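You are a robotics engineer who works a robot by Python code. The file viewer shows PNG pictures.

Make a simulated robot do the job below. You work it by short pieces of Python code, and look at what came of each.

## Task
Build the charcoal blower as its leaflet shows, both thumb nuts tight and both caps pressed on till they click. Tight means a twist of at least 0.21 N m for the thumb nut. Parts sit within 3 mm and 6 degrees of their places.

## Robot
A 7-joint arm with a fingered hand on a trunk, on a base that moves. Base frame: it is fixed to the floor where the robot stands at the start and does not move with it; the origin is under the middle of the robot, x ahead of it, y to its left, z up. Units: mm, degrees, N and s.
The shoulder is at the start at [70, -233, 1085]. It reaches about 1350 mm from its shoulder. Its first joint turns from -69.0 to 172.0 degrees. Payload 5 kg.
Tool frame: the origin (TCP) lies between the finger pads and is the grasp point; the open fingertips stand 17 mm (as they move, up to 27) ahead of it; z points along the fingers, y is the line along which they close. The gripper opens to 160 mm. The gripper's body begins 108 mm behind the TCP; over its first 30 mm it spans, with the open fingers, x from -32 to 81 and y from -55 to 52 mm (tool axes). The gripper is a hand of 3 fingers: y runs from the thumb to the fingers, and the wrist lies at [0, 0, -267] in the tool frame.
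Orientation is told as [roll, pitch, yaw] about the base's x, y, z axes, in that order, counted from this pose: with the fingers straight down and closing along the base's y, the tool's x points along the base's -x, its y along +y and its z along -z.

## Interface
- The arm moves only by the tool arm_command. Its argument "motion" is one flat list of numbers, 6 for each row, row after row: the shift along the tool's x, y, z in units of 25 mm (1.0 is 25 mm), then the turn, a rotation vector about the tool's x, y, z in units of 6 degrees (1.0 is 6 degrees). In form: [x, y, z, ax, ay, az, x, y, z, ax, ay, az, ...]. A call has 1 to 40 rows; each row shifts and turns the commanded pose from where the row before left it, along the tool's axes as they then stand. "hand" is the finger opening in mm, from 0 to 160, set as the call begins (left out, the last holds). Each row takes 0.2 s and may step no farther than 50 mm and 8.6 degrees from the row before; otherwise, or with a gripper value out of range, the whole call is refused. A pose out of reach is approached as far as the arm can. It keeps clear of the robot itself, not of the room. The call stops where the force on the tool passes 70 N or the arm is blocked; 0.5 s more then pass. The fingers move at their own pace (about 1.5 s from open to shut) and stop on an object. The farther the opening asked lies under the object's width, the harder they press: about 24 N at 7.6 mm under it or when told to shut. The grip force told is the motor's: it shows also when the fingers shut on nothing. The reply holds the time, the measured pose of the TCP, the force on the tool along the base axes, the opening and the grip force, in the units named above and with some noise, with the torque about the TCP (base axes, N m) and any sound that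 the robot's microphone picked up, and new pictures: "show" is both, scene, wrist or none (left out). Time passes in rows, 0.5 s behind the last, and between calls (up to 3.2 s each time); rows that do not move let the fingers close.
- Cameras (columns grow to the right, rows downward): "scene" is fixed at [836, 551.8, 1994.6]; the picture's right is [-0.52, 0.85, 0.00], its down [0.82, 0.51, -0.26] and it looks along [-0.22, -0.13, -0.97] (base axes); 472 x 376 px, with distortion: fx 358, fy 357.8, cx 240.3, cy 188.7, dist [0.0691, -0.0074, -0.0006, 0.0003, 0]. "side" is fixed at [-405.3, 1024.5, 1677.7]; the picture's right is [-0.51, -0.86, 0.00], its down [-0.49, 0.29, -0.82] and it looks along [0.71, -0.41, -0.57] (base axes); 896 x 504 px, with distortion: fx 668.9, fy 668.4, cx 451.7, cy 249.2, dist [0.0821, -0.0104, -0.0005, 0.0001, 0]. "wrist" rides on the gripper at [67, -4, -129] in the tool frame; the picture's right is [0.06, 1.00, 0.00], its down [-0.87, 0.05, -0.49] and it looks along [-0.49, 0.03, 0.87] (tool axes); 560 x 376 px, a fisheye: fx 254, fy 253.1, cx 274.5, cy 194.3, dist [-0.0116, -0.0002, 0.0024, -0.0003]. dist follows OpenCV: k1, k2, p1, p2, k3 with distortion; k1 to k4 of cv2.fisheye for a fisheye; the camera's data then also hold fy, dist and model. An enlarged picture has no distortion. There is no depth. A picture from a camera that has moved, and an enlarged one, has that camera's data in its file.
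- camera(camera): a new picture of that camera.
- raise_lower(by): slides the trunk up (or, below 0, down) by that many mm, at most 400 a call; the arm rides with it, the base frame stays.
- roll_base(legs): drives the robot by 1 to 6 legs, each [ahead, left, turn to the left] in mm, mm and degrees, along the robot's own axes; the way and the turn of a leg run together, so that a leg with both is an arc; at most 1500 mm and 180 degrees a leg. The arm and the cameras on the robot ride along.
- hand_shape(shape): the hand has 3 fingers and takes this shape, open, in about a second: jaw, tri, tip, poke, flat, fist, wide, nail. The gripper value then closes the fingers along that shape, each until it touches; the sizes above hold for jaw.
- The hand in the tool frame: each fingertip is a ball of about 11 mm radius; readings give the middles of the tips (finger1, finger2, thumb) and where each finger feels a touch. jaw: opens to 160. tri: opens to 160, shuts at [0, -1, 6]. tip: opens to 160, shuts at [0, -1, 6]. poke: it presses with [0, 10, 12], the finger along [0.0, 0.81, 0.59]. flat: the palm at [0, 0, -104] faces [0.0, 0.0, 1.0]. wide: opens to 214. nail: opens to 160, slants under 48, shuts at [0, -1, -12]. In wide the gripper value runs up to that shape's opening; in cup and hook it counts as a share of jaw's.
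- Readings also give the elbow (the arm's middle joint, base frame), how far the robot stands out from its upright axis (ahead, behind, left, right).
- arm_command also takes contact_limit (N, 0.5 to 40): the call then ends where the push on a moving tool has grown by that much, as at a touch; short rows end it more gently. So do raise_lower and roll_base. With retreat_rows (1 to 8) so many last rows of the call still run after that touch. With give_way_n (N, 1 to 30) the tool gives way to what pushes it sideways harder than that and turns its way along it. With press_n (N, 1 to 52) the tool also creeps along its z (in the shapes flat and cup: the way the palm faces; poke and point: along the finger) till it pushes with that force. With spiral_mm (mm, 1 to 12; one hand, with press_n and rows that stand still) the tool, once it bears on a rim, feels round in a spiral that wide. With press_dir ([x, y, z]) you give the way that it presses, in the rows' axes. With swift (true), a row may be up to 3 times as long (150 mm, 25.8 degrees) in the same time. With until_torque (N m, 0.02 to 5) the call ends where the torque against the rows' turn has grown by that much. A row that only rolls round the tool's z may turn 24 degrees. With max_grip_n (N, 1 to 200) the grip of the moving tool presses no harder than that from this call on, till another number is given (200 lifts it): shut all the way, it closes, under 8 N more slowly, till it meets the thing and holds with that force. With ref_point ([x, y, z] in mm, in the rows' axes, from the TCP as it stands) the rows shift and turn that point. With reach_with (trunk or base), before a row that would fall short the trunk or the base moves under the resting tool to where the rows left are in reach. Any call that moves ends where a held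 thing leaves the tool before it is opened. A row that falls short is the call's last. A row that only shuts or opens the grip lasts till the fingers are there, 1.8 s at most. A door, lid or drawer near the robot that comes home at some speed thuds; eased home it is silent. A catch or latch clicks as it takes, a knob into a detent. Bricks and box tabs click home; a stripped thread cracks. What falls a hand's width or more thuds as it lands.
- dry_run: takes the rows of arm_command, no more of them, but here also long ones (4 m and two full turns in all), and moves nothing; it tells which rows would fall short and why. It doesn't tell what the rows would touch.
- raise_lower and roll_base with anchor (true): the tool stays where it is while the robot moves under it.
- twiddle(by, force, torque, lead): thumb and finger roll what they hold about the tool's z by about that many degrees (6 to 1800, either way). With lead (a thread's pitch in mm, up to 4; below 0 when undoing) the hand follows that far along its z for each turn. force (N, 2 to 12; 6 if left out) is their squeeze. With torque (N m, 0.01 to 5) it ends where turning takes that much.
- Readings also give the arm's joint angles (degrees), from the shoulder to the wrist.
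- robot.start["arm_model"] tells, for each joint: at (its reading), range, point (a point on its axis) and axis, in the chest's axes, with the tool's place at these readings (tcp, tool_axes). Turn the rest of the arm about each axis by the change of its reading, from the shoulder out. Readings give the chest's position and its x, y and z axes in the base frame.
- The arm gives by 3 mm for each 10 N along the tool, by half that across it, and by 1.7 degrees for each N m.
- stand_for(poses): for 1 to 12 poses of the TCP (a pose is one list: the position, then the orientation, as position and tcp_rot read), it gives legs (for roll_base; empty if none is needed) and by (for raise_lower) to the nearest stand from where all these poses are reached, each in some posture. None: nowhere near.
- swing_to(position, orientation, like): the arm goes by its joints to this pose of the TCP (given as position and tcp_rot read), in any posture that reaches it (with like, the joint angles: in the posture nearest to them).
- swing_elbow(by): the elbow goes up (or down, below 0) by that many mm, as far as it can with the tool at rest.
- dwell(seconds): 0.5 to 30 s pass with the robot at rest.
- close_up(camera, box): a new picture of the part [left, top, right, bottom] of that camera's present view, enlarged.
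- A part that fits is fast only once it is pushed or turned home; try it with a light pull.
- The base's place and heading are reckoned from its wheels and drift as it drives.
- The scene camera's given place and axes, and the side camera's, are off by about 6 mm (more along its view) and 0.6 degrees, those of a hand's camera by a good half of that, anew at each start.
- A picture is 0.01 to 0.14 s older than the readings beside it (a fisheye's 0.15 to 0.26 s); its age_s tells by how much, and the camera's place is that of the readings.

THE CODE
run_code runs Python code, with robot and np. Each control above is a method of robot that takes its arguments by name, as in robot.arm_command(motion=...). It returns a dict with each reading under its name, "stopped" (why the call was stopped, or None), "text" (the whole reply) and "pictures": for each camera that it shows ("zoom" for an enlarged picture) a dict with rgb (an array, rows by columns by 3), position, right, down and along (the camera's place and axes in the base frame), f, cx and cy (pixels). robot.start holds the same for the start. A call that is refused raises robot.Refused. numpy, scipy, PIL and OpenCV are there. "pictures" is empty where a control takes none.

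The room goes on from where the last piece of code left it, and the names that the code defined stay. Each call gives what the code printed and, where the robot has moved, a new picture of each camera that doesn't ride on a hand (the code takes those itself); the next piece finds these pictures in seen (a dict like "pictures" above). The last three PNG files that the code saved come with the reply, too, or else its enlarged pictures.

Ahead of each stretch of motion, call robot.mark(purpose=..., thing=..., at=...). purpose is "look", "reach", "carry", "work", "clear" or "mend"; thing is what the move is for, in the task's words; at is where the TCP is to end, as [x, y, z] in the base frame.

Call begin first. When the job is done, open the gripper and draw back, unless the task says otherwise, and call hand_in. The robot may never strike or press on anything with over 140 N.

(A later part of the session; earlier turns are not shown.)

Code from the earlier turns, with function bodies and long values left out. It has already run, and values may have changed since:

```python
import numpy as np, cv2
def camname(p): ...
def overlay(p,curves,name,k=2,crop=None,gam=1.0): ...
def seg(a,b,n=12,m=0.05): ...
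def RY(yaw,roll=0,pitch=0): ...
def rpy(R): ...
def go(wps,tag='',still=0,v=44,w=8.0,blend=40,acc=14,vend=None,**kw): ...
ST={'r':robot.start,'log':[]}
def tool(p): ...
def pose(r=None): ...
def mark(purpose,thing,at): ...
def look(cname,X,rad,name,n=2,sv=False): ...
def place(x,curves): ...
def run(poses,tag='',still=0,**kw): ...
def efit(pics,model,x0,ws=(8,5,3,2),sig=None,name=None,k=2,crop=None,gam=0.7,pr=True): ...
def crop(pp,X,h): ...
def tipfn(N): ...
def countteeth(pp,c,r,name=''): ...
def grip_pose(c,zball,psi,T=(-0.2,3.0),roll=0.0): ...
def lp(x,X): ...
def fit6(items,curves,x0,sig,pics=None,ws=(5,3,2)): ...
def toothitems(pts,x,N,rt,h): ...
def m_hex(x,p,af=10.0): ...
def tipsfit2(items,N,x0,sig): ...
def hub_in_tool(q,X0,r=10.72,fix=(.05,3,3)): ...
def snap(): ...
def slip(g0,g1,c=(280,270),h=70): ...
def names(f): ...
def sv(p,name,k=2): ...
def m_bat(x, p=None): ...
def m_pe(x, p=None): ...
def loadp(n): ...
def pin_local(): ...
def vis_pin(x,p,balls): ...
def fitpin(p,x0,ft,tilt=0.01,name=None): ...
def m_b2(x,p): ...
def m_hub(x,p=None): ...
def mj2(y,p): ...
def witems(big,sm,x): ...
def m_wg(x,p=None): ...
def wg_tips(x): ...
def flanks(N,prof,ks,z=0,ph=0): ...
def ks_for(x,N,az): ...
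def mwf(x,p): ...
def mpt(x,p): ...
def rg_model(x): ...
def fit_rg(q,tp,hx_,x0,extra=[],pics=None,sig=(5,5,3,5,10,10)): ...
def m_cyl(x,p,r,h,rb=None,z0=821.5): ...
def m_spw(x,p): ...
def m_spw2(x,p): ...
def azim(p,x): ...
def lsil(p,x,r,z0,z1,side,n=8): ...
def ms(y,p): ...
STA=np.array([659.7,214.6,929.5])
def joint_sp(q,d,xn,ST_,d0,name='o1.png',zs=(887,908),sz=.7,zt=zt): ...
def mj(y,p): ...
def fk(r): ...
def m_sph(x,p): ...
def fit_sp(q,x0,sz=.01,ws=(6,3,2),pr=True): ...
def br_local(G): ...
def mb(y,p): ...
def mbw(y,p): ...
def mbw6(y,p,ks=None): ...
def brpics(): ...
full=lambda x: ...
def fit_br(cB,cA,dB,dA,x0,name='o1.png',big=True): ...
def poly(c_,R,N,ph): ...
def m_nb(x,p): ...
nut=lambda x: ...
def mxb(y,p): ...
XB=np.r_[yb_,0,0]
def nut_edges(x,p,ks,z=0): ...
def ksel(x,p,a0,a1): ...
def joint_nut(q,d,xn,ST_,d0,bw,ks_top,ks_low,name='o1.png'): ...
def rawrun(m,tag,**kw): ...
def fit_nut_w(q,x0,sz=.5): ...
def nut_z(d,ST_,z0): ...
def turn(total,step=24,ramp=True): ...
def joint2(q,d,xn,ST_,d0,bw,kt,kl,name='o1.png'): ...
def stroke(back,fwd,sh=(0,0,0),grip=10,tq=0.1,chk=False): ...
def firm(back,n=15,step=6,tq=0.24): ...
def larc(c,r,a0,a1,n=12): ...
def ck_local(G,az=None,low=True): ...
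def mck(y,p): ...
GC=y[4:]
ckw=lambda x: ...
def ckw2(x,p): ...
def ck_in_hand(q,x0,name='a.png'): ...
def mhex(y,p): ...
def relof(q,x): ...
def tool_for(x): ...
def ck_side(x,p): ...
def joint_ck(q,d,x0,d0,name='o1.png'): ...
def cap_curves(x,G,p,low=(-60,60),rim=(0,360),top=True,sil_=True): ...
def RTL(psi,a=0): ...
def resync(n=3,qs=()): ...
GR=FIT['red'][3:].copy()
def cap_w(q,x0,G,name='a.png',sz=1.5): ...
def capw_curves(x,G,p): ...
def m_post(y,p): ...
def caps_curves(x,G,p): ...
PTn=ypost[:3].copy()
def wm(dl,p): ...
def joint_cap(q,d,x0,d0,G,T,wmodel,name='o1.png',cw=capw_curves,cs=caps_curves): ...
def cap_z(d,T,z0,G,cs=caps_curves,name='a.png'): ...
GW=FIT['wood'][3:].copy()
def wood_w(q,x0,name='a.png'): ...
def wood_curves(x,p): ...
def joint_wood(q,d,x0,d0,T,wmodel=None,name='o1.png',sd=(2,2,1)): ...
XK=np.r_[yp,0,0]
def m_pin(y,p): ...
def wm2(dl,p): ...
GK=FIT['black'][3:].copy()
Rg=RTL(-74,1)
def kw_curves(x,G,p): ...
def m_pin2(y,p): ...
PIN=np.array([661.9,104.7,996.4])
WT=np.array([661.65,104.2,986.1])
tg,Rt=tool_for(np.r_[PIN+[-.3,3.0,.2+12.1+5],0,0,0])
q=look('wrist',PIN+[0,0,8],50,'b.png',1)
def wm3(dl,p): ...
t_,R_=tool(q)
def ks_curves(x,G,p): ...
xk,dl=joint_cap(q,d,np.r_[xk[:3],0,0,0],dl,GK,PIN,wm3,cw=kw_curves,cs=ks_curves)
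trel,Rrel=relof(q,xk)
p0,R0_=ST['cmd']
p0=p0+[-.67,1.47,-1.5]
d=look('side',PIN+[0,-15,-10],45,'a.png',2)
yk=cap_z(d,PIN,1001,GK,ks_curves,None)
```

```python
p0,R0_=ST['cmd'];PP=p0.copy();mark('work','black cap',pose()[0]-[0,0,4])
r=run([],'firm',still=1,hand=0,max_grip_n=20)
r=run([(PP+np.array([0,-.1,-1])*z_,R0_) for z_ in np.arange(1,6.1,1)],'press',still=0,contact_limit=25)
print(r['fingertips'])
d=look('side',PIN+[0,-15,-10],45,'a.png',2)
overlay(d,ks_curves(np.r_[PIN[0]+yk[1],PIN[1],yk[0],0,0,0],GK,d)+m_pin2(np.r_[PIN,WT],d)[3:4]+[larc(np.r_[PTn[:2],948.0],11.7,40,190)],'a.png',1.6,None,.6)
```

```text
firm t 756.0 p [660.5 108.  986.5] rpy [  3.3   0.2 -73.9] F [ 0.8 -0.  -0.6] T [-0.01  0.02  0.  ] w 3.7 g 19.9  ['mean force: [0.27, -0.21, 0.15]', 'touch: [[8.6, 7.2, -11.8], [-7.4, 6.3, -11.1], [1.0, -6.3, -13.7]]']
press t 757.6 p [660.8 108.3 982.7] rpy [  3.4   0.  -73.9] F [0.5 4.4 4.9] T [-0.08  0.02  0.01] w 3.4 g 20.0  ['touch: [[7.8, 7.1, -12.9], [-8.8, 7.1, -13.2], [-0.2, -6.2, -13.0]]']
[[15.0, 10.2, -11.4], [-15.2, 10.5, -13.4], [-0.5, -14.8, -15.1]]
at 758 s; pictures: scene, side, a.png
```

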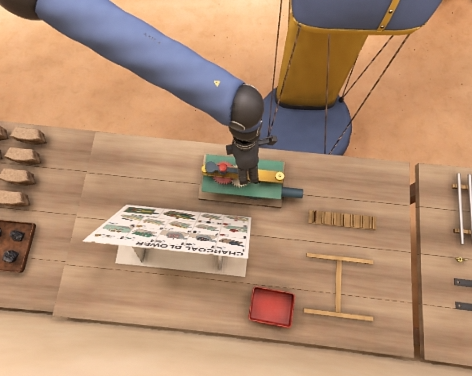

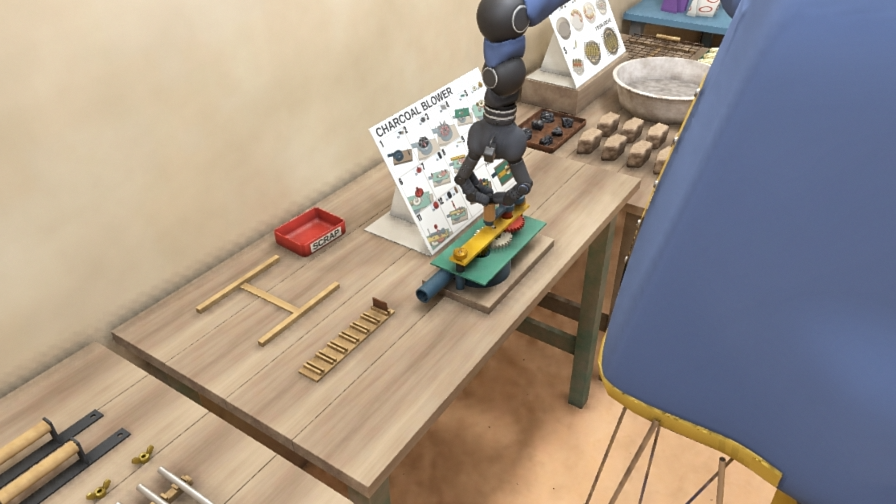

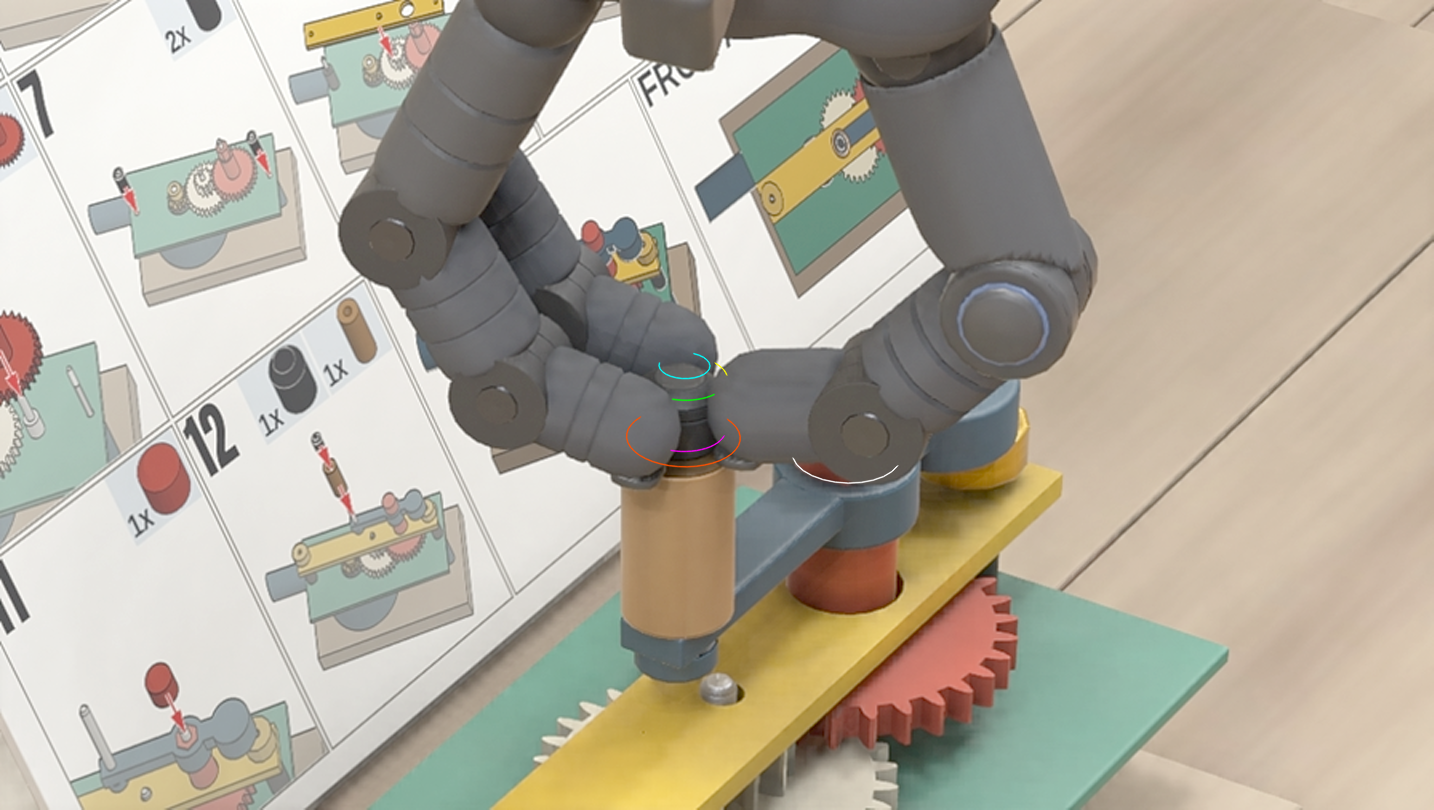

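```python
z0=6
for k in range(2):
    r=run([(PP+np.array([0,-.1,-1])*z_,R0_) for z_ in (z0+1,z0+2,z0+3)],'press %d'%(z0+3),contact_limit=14);z0+=3
    if 'heard' in r['text'] or r['stopped']: break
print(r['fingertips'])
d=look('side',PIN+[0,-15,-10],45,'a.png',2)
overlay(d,m_pin2(np.r_[PIN,WT],d)[3:4]+[larc(np.r_[PTn[:2],948.0],11.7,40,190)],'a.png',1.6,None,.6)
```

```text
press 9 t 758.5 p [661.4 108.8 982.2] rpy [  3.6   0.  -73.9] F [0.2 8.1 8.4] T [-0.11 -0.    0.  ] w 3.9 g 20.2  ['touch: [[8.1, 6.9, -13.3], [-7.4, 6.9, -13.1], [-0.4, -6.5, -13.0]]']
press 12 t 759.4 p [659.6 109.9 979.1] rpy [  3.6  -0.1 -73.9] F [-0.6 10.3 12.8] T [-0.17  0.    0.03] w 4.1 g 19.9  ['touch: [[7.9, 6.7, -12.5], [-8.3, 6.0, -10.9], [-0.2, -5.6, -10.0]]', 'heard: snap']
[[14.6, 10.4, -12.9], [-14.2, 9.5, -12.5], [-0.3, -14.1, -14.6]]
at 759 s; pictures: scene, side, a.png
```

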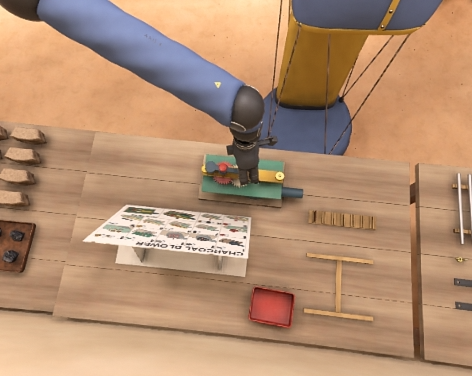

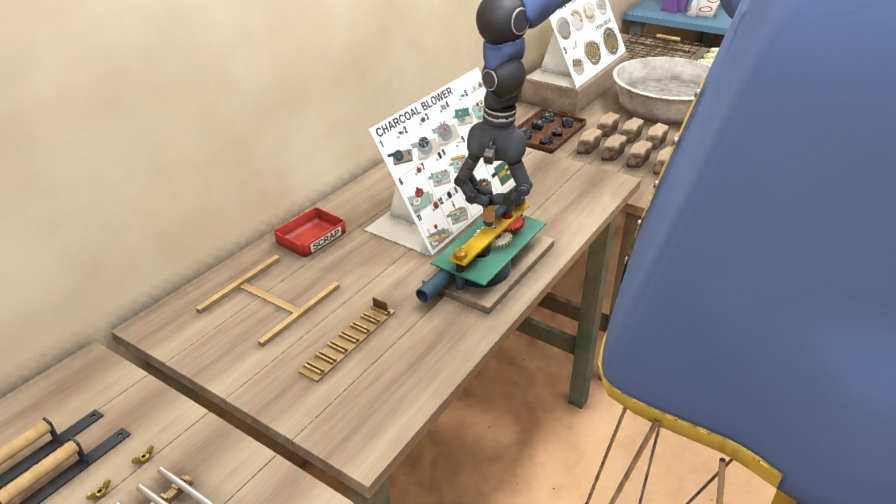

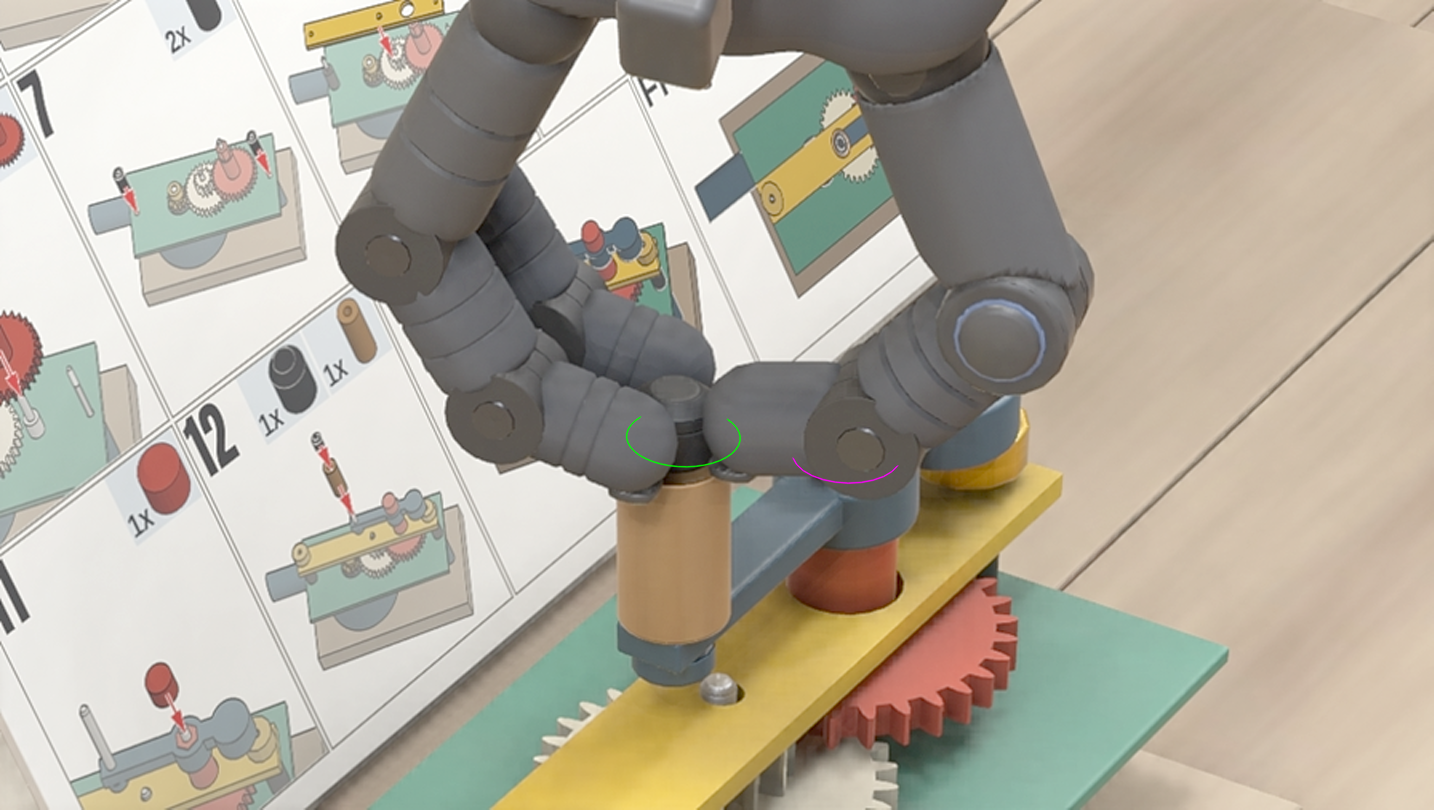

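```python
r=run([(PP+np.array([0,-.1*max(z_,0),-z_]),R0_) for z_ in (9,5.5,2.5,.5,-1,-2)],'pull',still=3)
d=look('side',PIN+[0,-15,-10],45,'a.png',2)
overlay(d,m_pin2(np.r_[PIN,WT],d)[3:4]+[larc(np.r_[PTn[:2],948.0],11.7,40,190)],'a.png',1.6,None,.6)
```

```text
pull t 761.2 p [659.7 106.7 986.4] rpy [  3.5   0.2 -73.9] F [-0.3 -3.2 -3.2] T [ 0.07  0.01 -0.02] w 2.6 g 19.8  ['mean force: [1.29, -2.7, -3.56]', 'touch: [[8.5, 7.5, -12.2], [-8.0, 7.2, -12.3], [0.1, -5.7, -13.9]]']
at 761 s; pictures: scene, side, a.png
```

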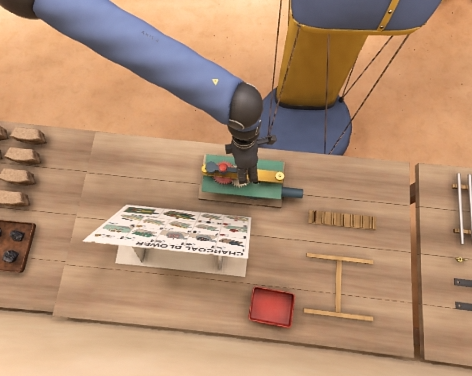

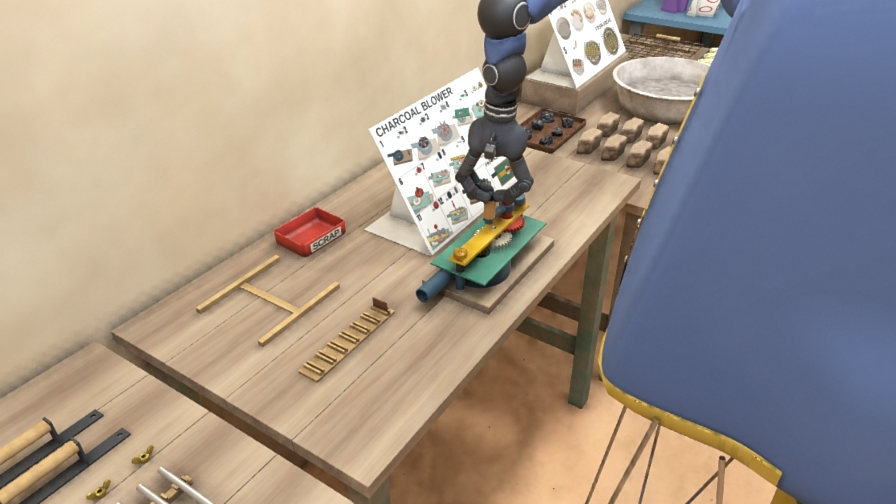

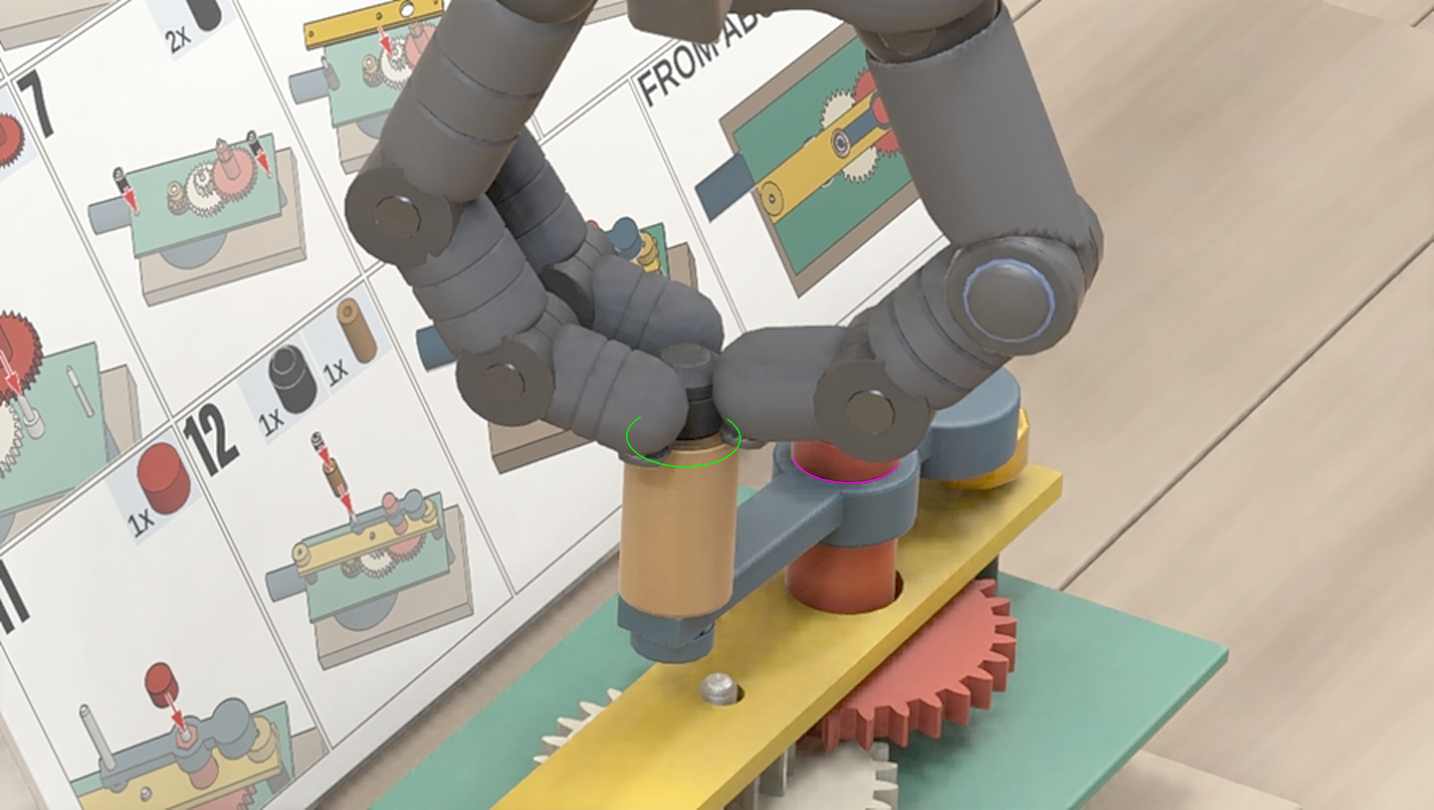

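```python
end=np.array([680,400,1080.]);mark('clear','black cap',end)
r=run([(PP-[0,0,1.3],R0_)],'ease')
r=run([],'open',still=1,hand=40)
r=go([(PP+[0,0,60],R0_),(end,RY(-74))],'back',blend=25)
dF=look('side',np.array([660,90,930.]),95,'a.png',3);sF=look('scene',np.array([660,110,920.]),150,'a.png',3)
overlay(dF,[],'a.png',1.8);overlay(sF,[],'b.png',2.6)
```

```text
ease t 761.9 p [660.  109.  985.2] rpy [  3.5   0.2 -73.9] F [-0.9 -1.  -0.9] T [ 0.05 -0.02  0.03] w 2.8 g 20.1  ['touch: [[7.7, 7.0, -12.9], [-8.0, 6.3, -11.6], [-0.1, -6.0, -12.8]]']
open t 763.2 p [661.2 108.5 986. ] rpy [  3.5   0.1 -73.9] F [-0.6 -0.3 -0.3] T [0.   0.03 0.  ] w 39.6 g 0.0  ['mean force: [0.03, -0.18, -0.5]']
back t 766.1 p [ 681.1  370.7 1075. ] rpy [  0.1   0.4 -73.2] F [-0.3 -0.4  0.2] T [-0.01  0.    0.02] w 39.8 g 0.0  ['out of reach, approached as far as the arm can: row 10 (row 10: joint 5, 7 at its end (1 is at the shoulder); short by 12.0 mm and 1.0 degrees)']
at 766 s; pictures: scene, side, a.png, b.png
```

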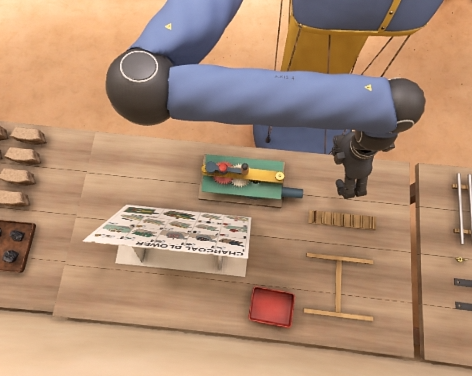

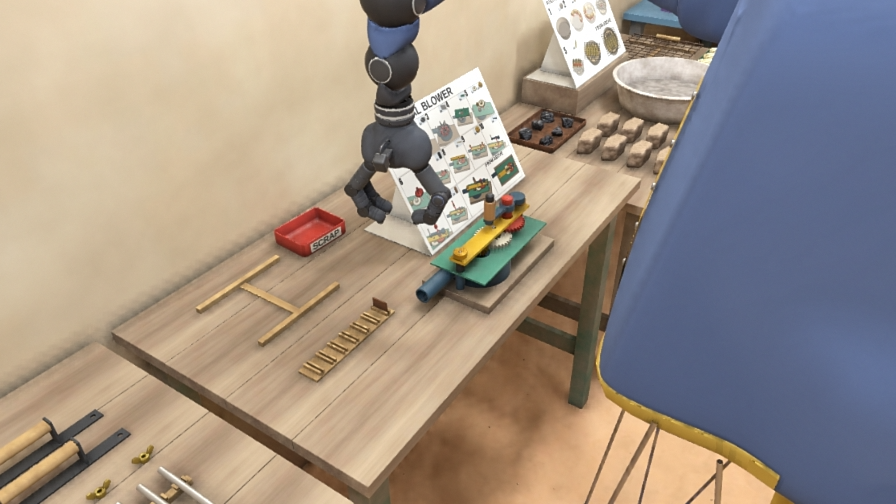

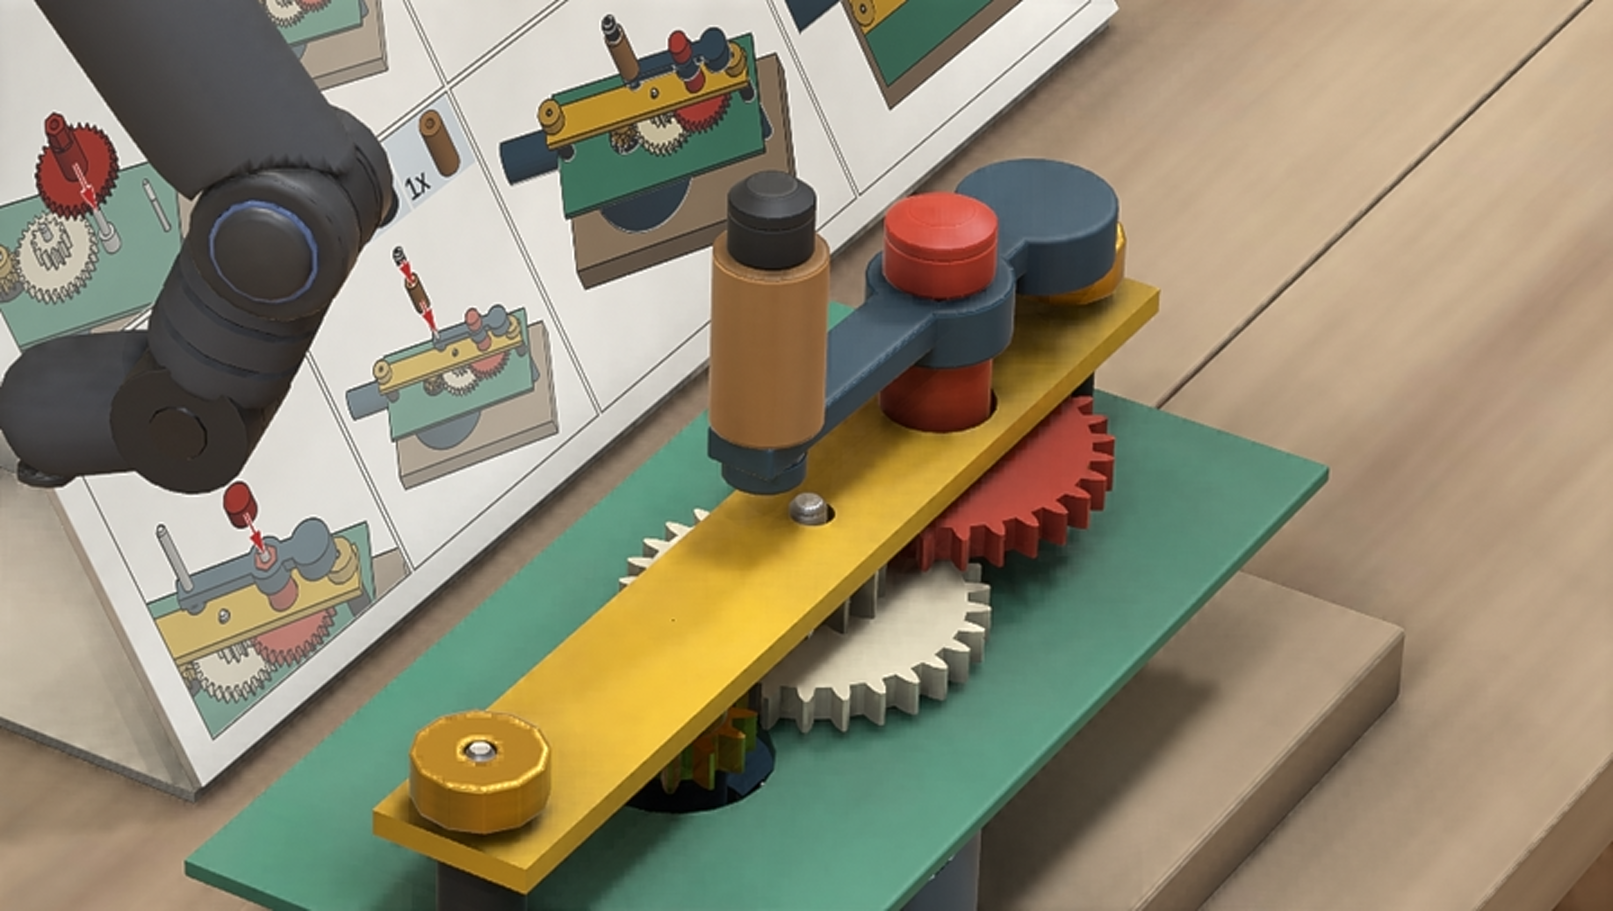

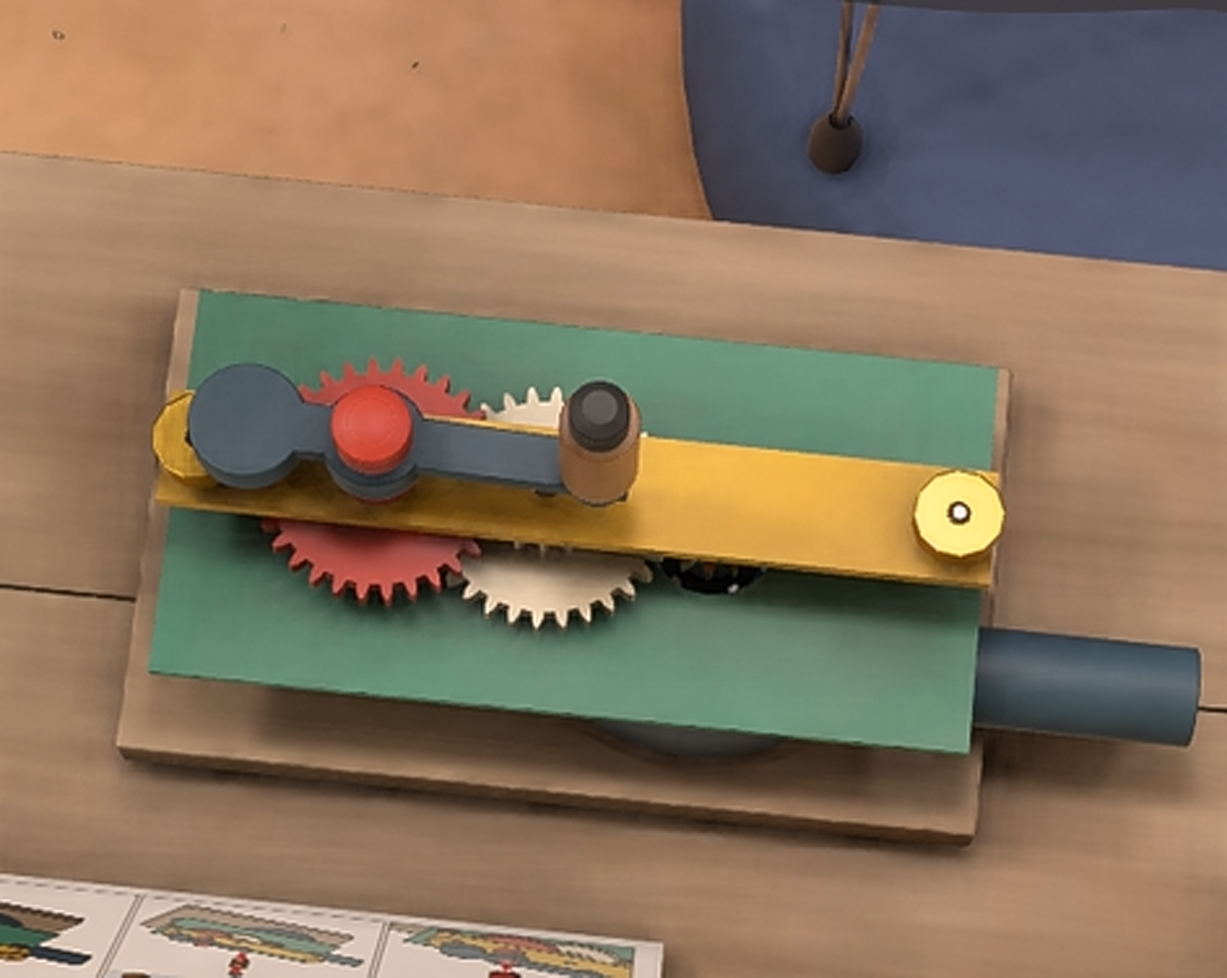

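```python
dP=look('side',np.array([660,75,965.]),42,'a.png',3);sP=look('scene',np.array([660,75,965.]),70,'a.png',3)
def mm(y,p):
    side=camname(p)=='side'
    x=np.r_[y[6:10],y[10],0]
    L=cap_curves(np.r_[y[:3],0,0,0],GR,p,top=False,sil_=side,low=(-60,60) if side else None)+cap_curves(np.r_[y[3:6],0,0,0],GK,p,sil_=side,low=(-60,60) if side else None)
    az=azim(p,x);L+=place(x,[larc([-GC[2],0,0],GC[3],az-100,az+(215 if side else 100),24),seg([22,GC[4],-7 if side else 0],[50,GC[4],-7 if side else 0],8,0),seg([22,-GC[4],0],[40,-GC[4],0],6,0)])
    W=np.r_[y[3:5],y[11]];aw=azim(p,np.r_[W,0,0,0])
    return L+[larc(W,GW[0],aw-90,aw+90,16)]+([larc(W-[0,0,39.6],GW[0],aw-60,aw+60,12)] if side else [])
y=efit([dP,sP],mm,np.r_[PTn[:2],960.2,PIN[:2],999.3,XK[:4],0,986.1],sig=[1,1,1.5,2,2,2,.5,.5,.7,2,2,1],ws=(7,4,2),name='a.png',k=1.35)
print('red rim',y[2].round(2),'black rim above wood',(y[5]-y[11]).round(2),'crank yaw/tilt',y[9:11].round(2))
print('nut A',nut_z(look('side',STA,35,'b.png',2),STA,928.8))
```

```text
fit [659.7   37.03 960.32 661.62 104.82 999.69 659.11  37.14 946.47  88.15   0.12 985.98] n 355 med 0.43 inl 0.86
red rim 960.32 black rim above wood 13.71 crank yaw/tilt [88.15  0.12]
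nut A 928.8606971194679
at 766 s; pictures: a.png
```

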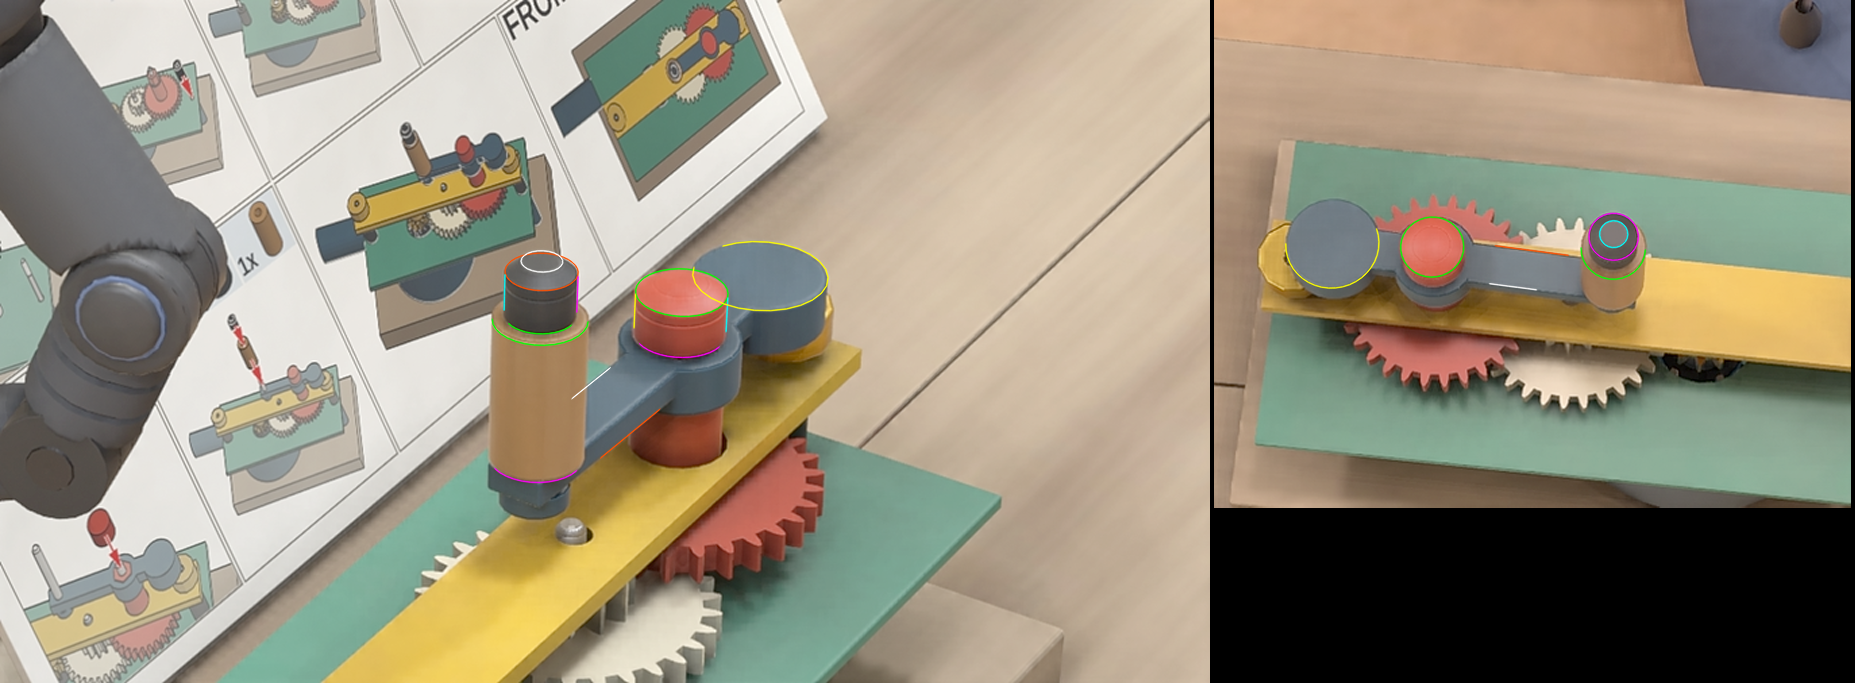

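```python
from PIL import Image
a=robot.start['pictures'];n1=robot.camera(camera='scene')['pictures']['scene']['rgb'];n2=robot.camera(camera='side')['pictures']['side']['rgb']
Image.fromarray(np.hstack([a['scene']['rgb'],n1])).resize((1888,752),Image.LANCZOS).save('a.png')
if 'side' in a: Image.fromarray(np.vstack([a['side']['rgb'],n2])).save('b.png')
```

```text
at 766 s; pictures: a.png, b.png
```

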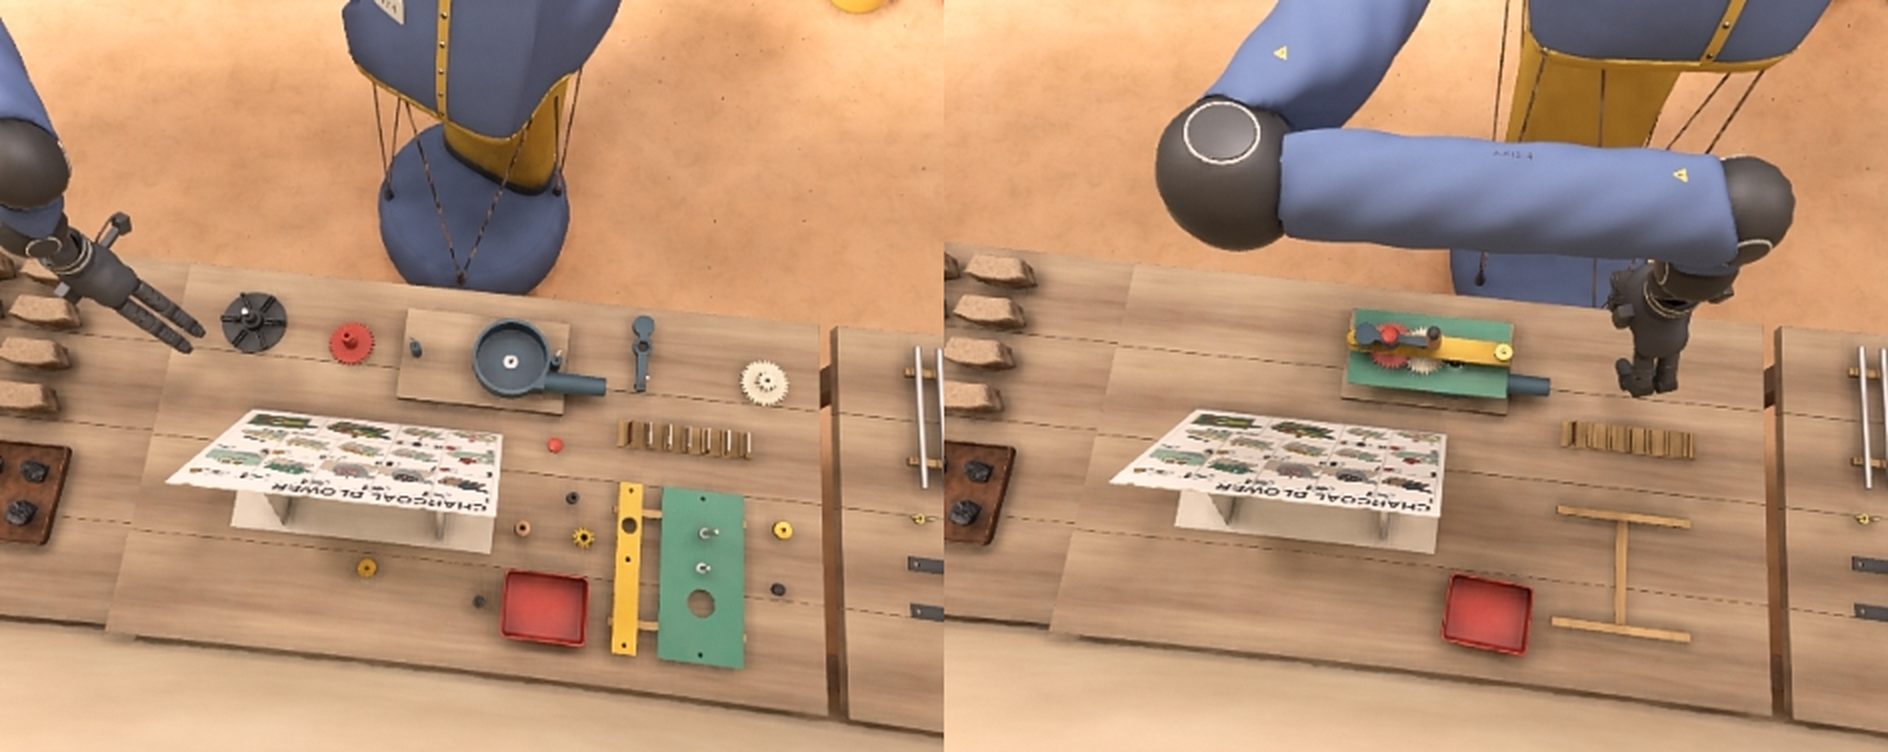

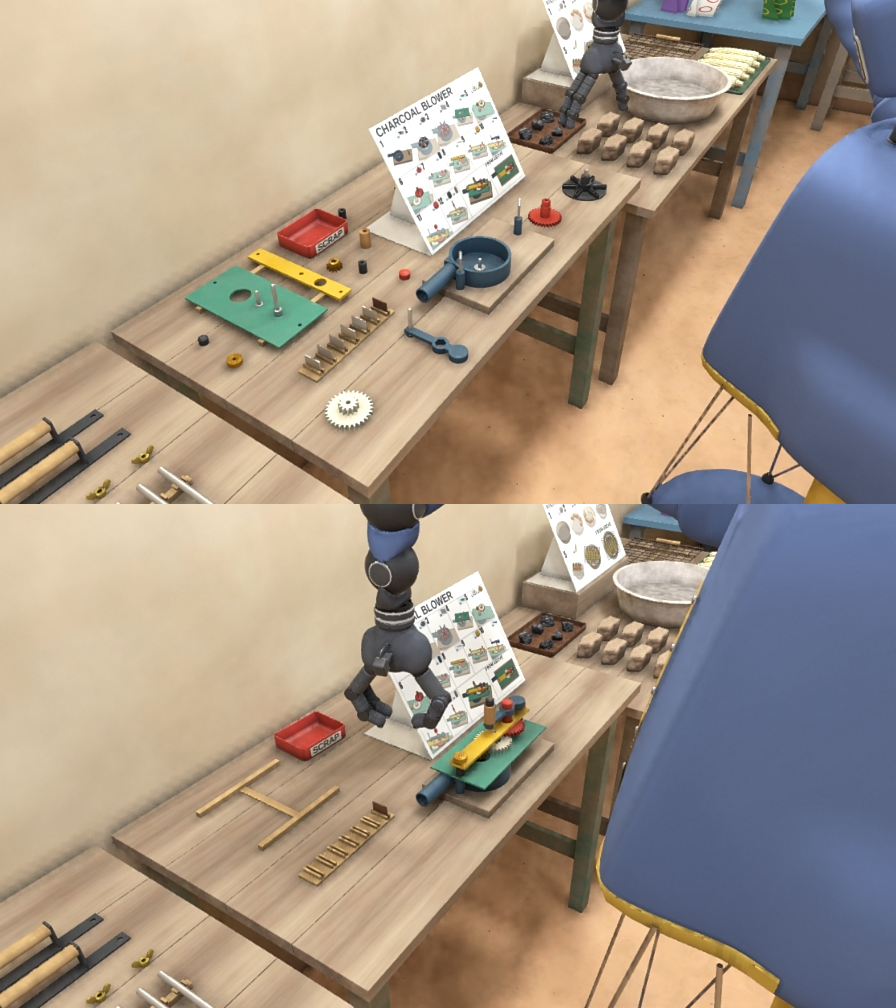

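Request:
hand_in()

```text
Handed in.
```

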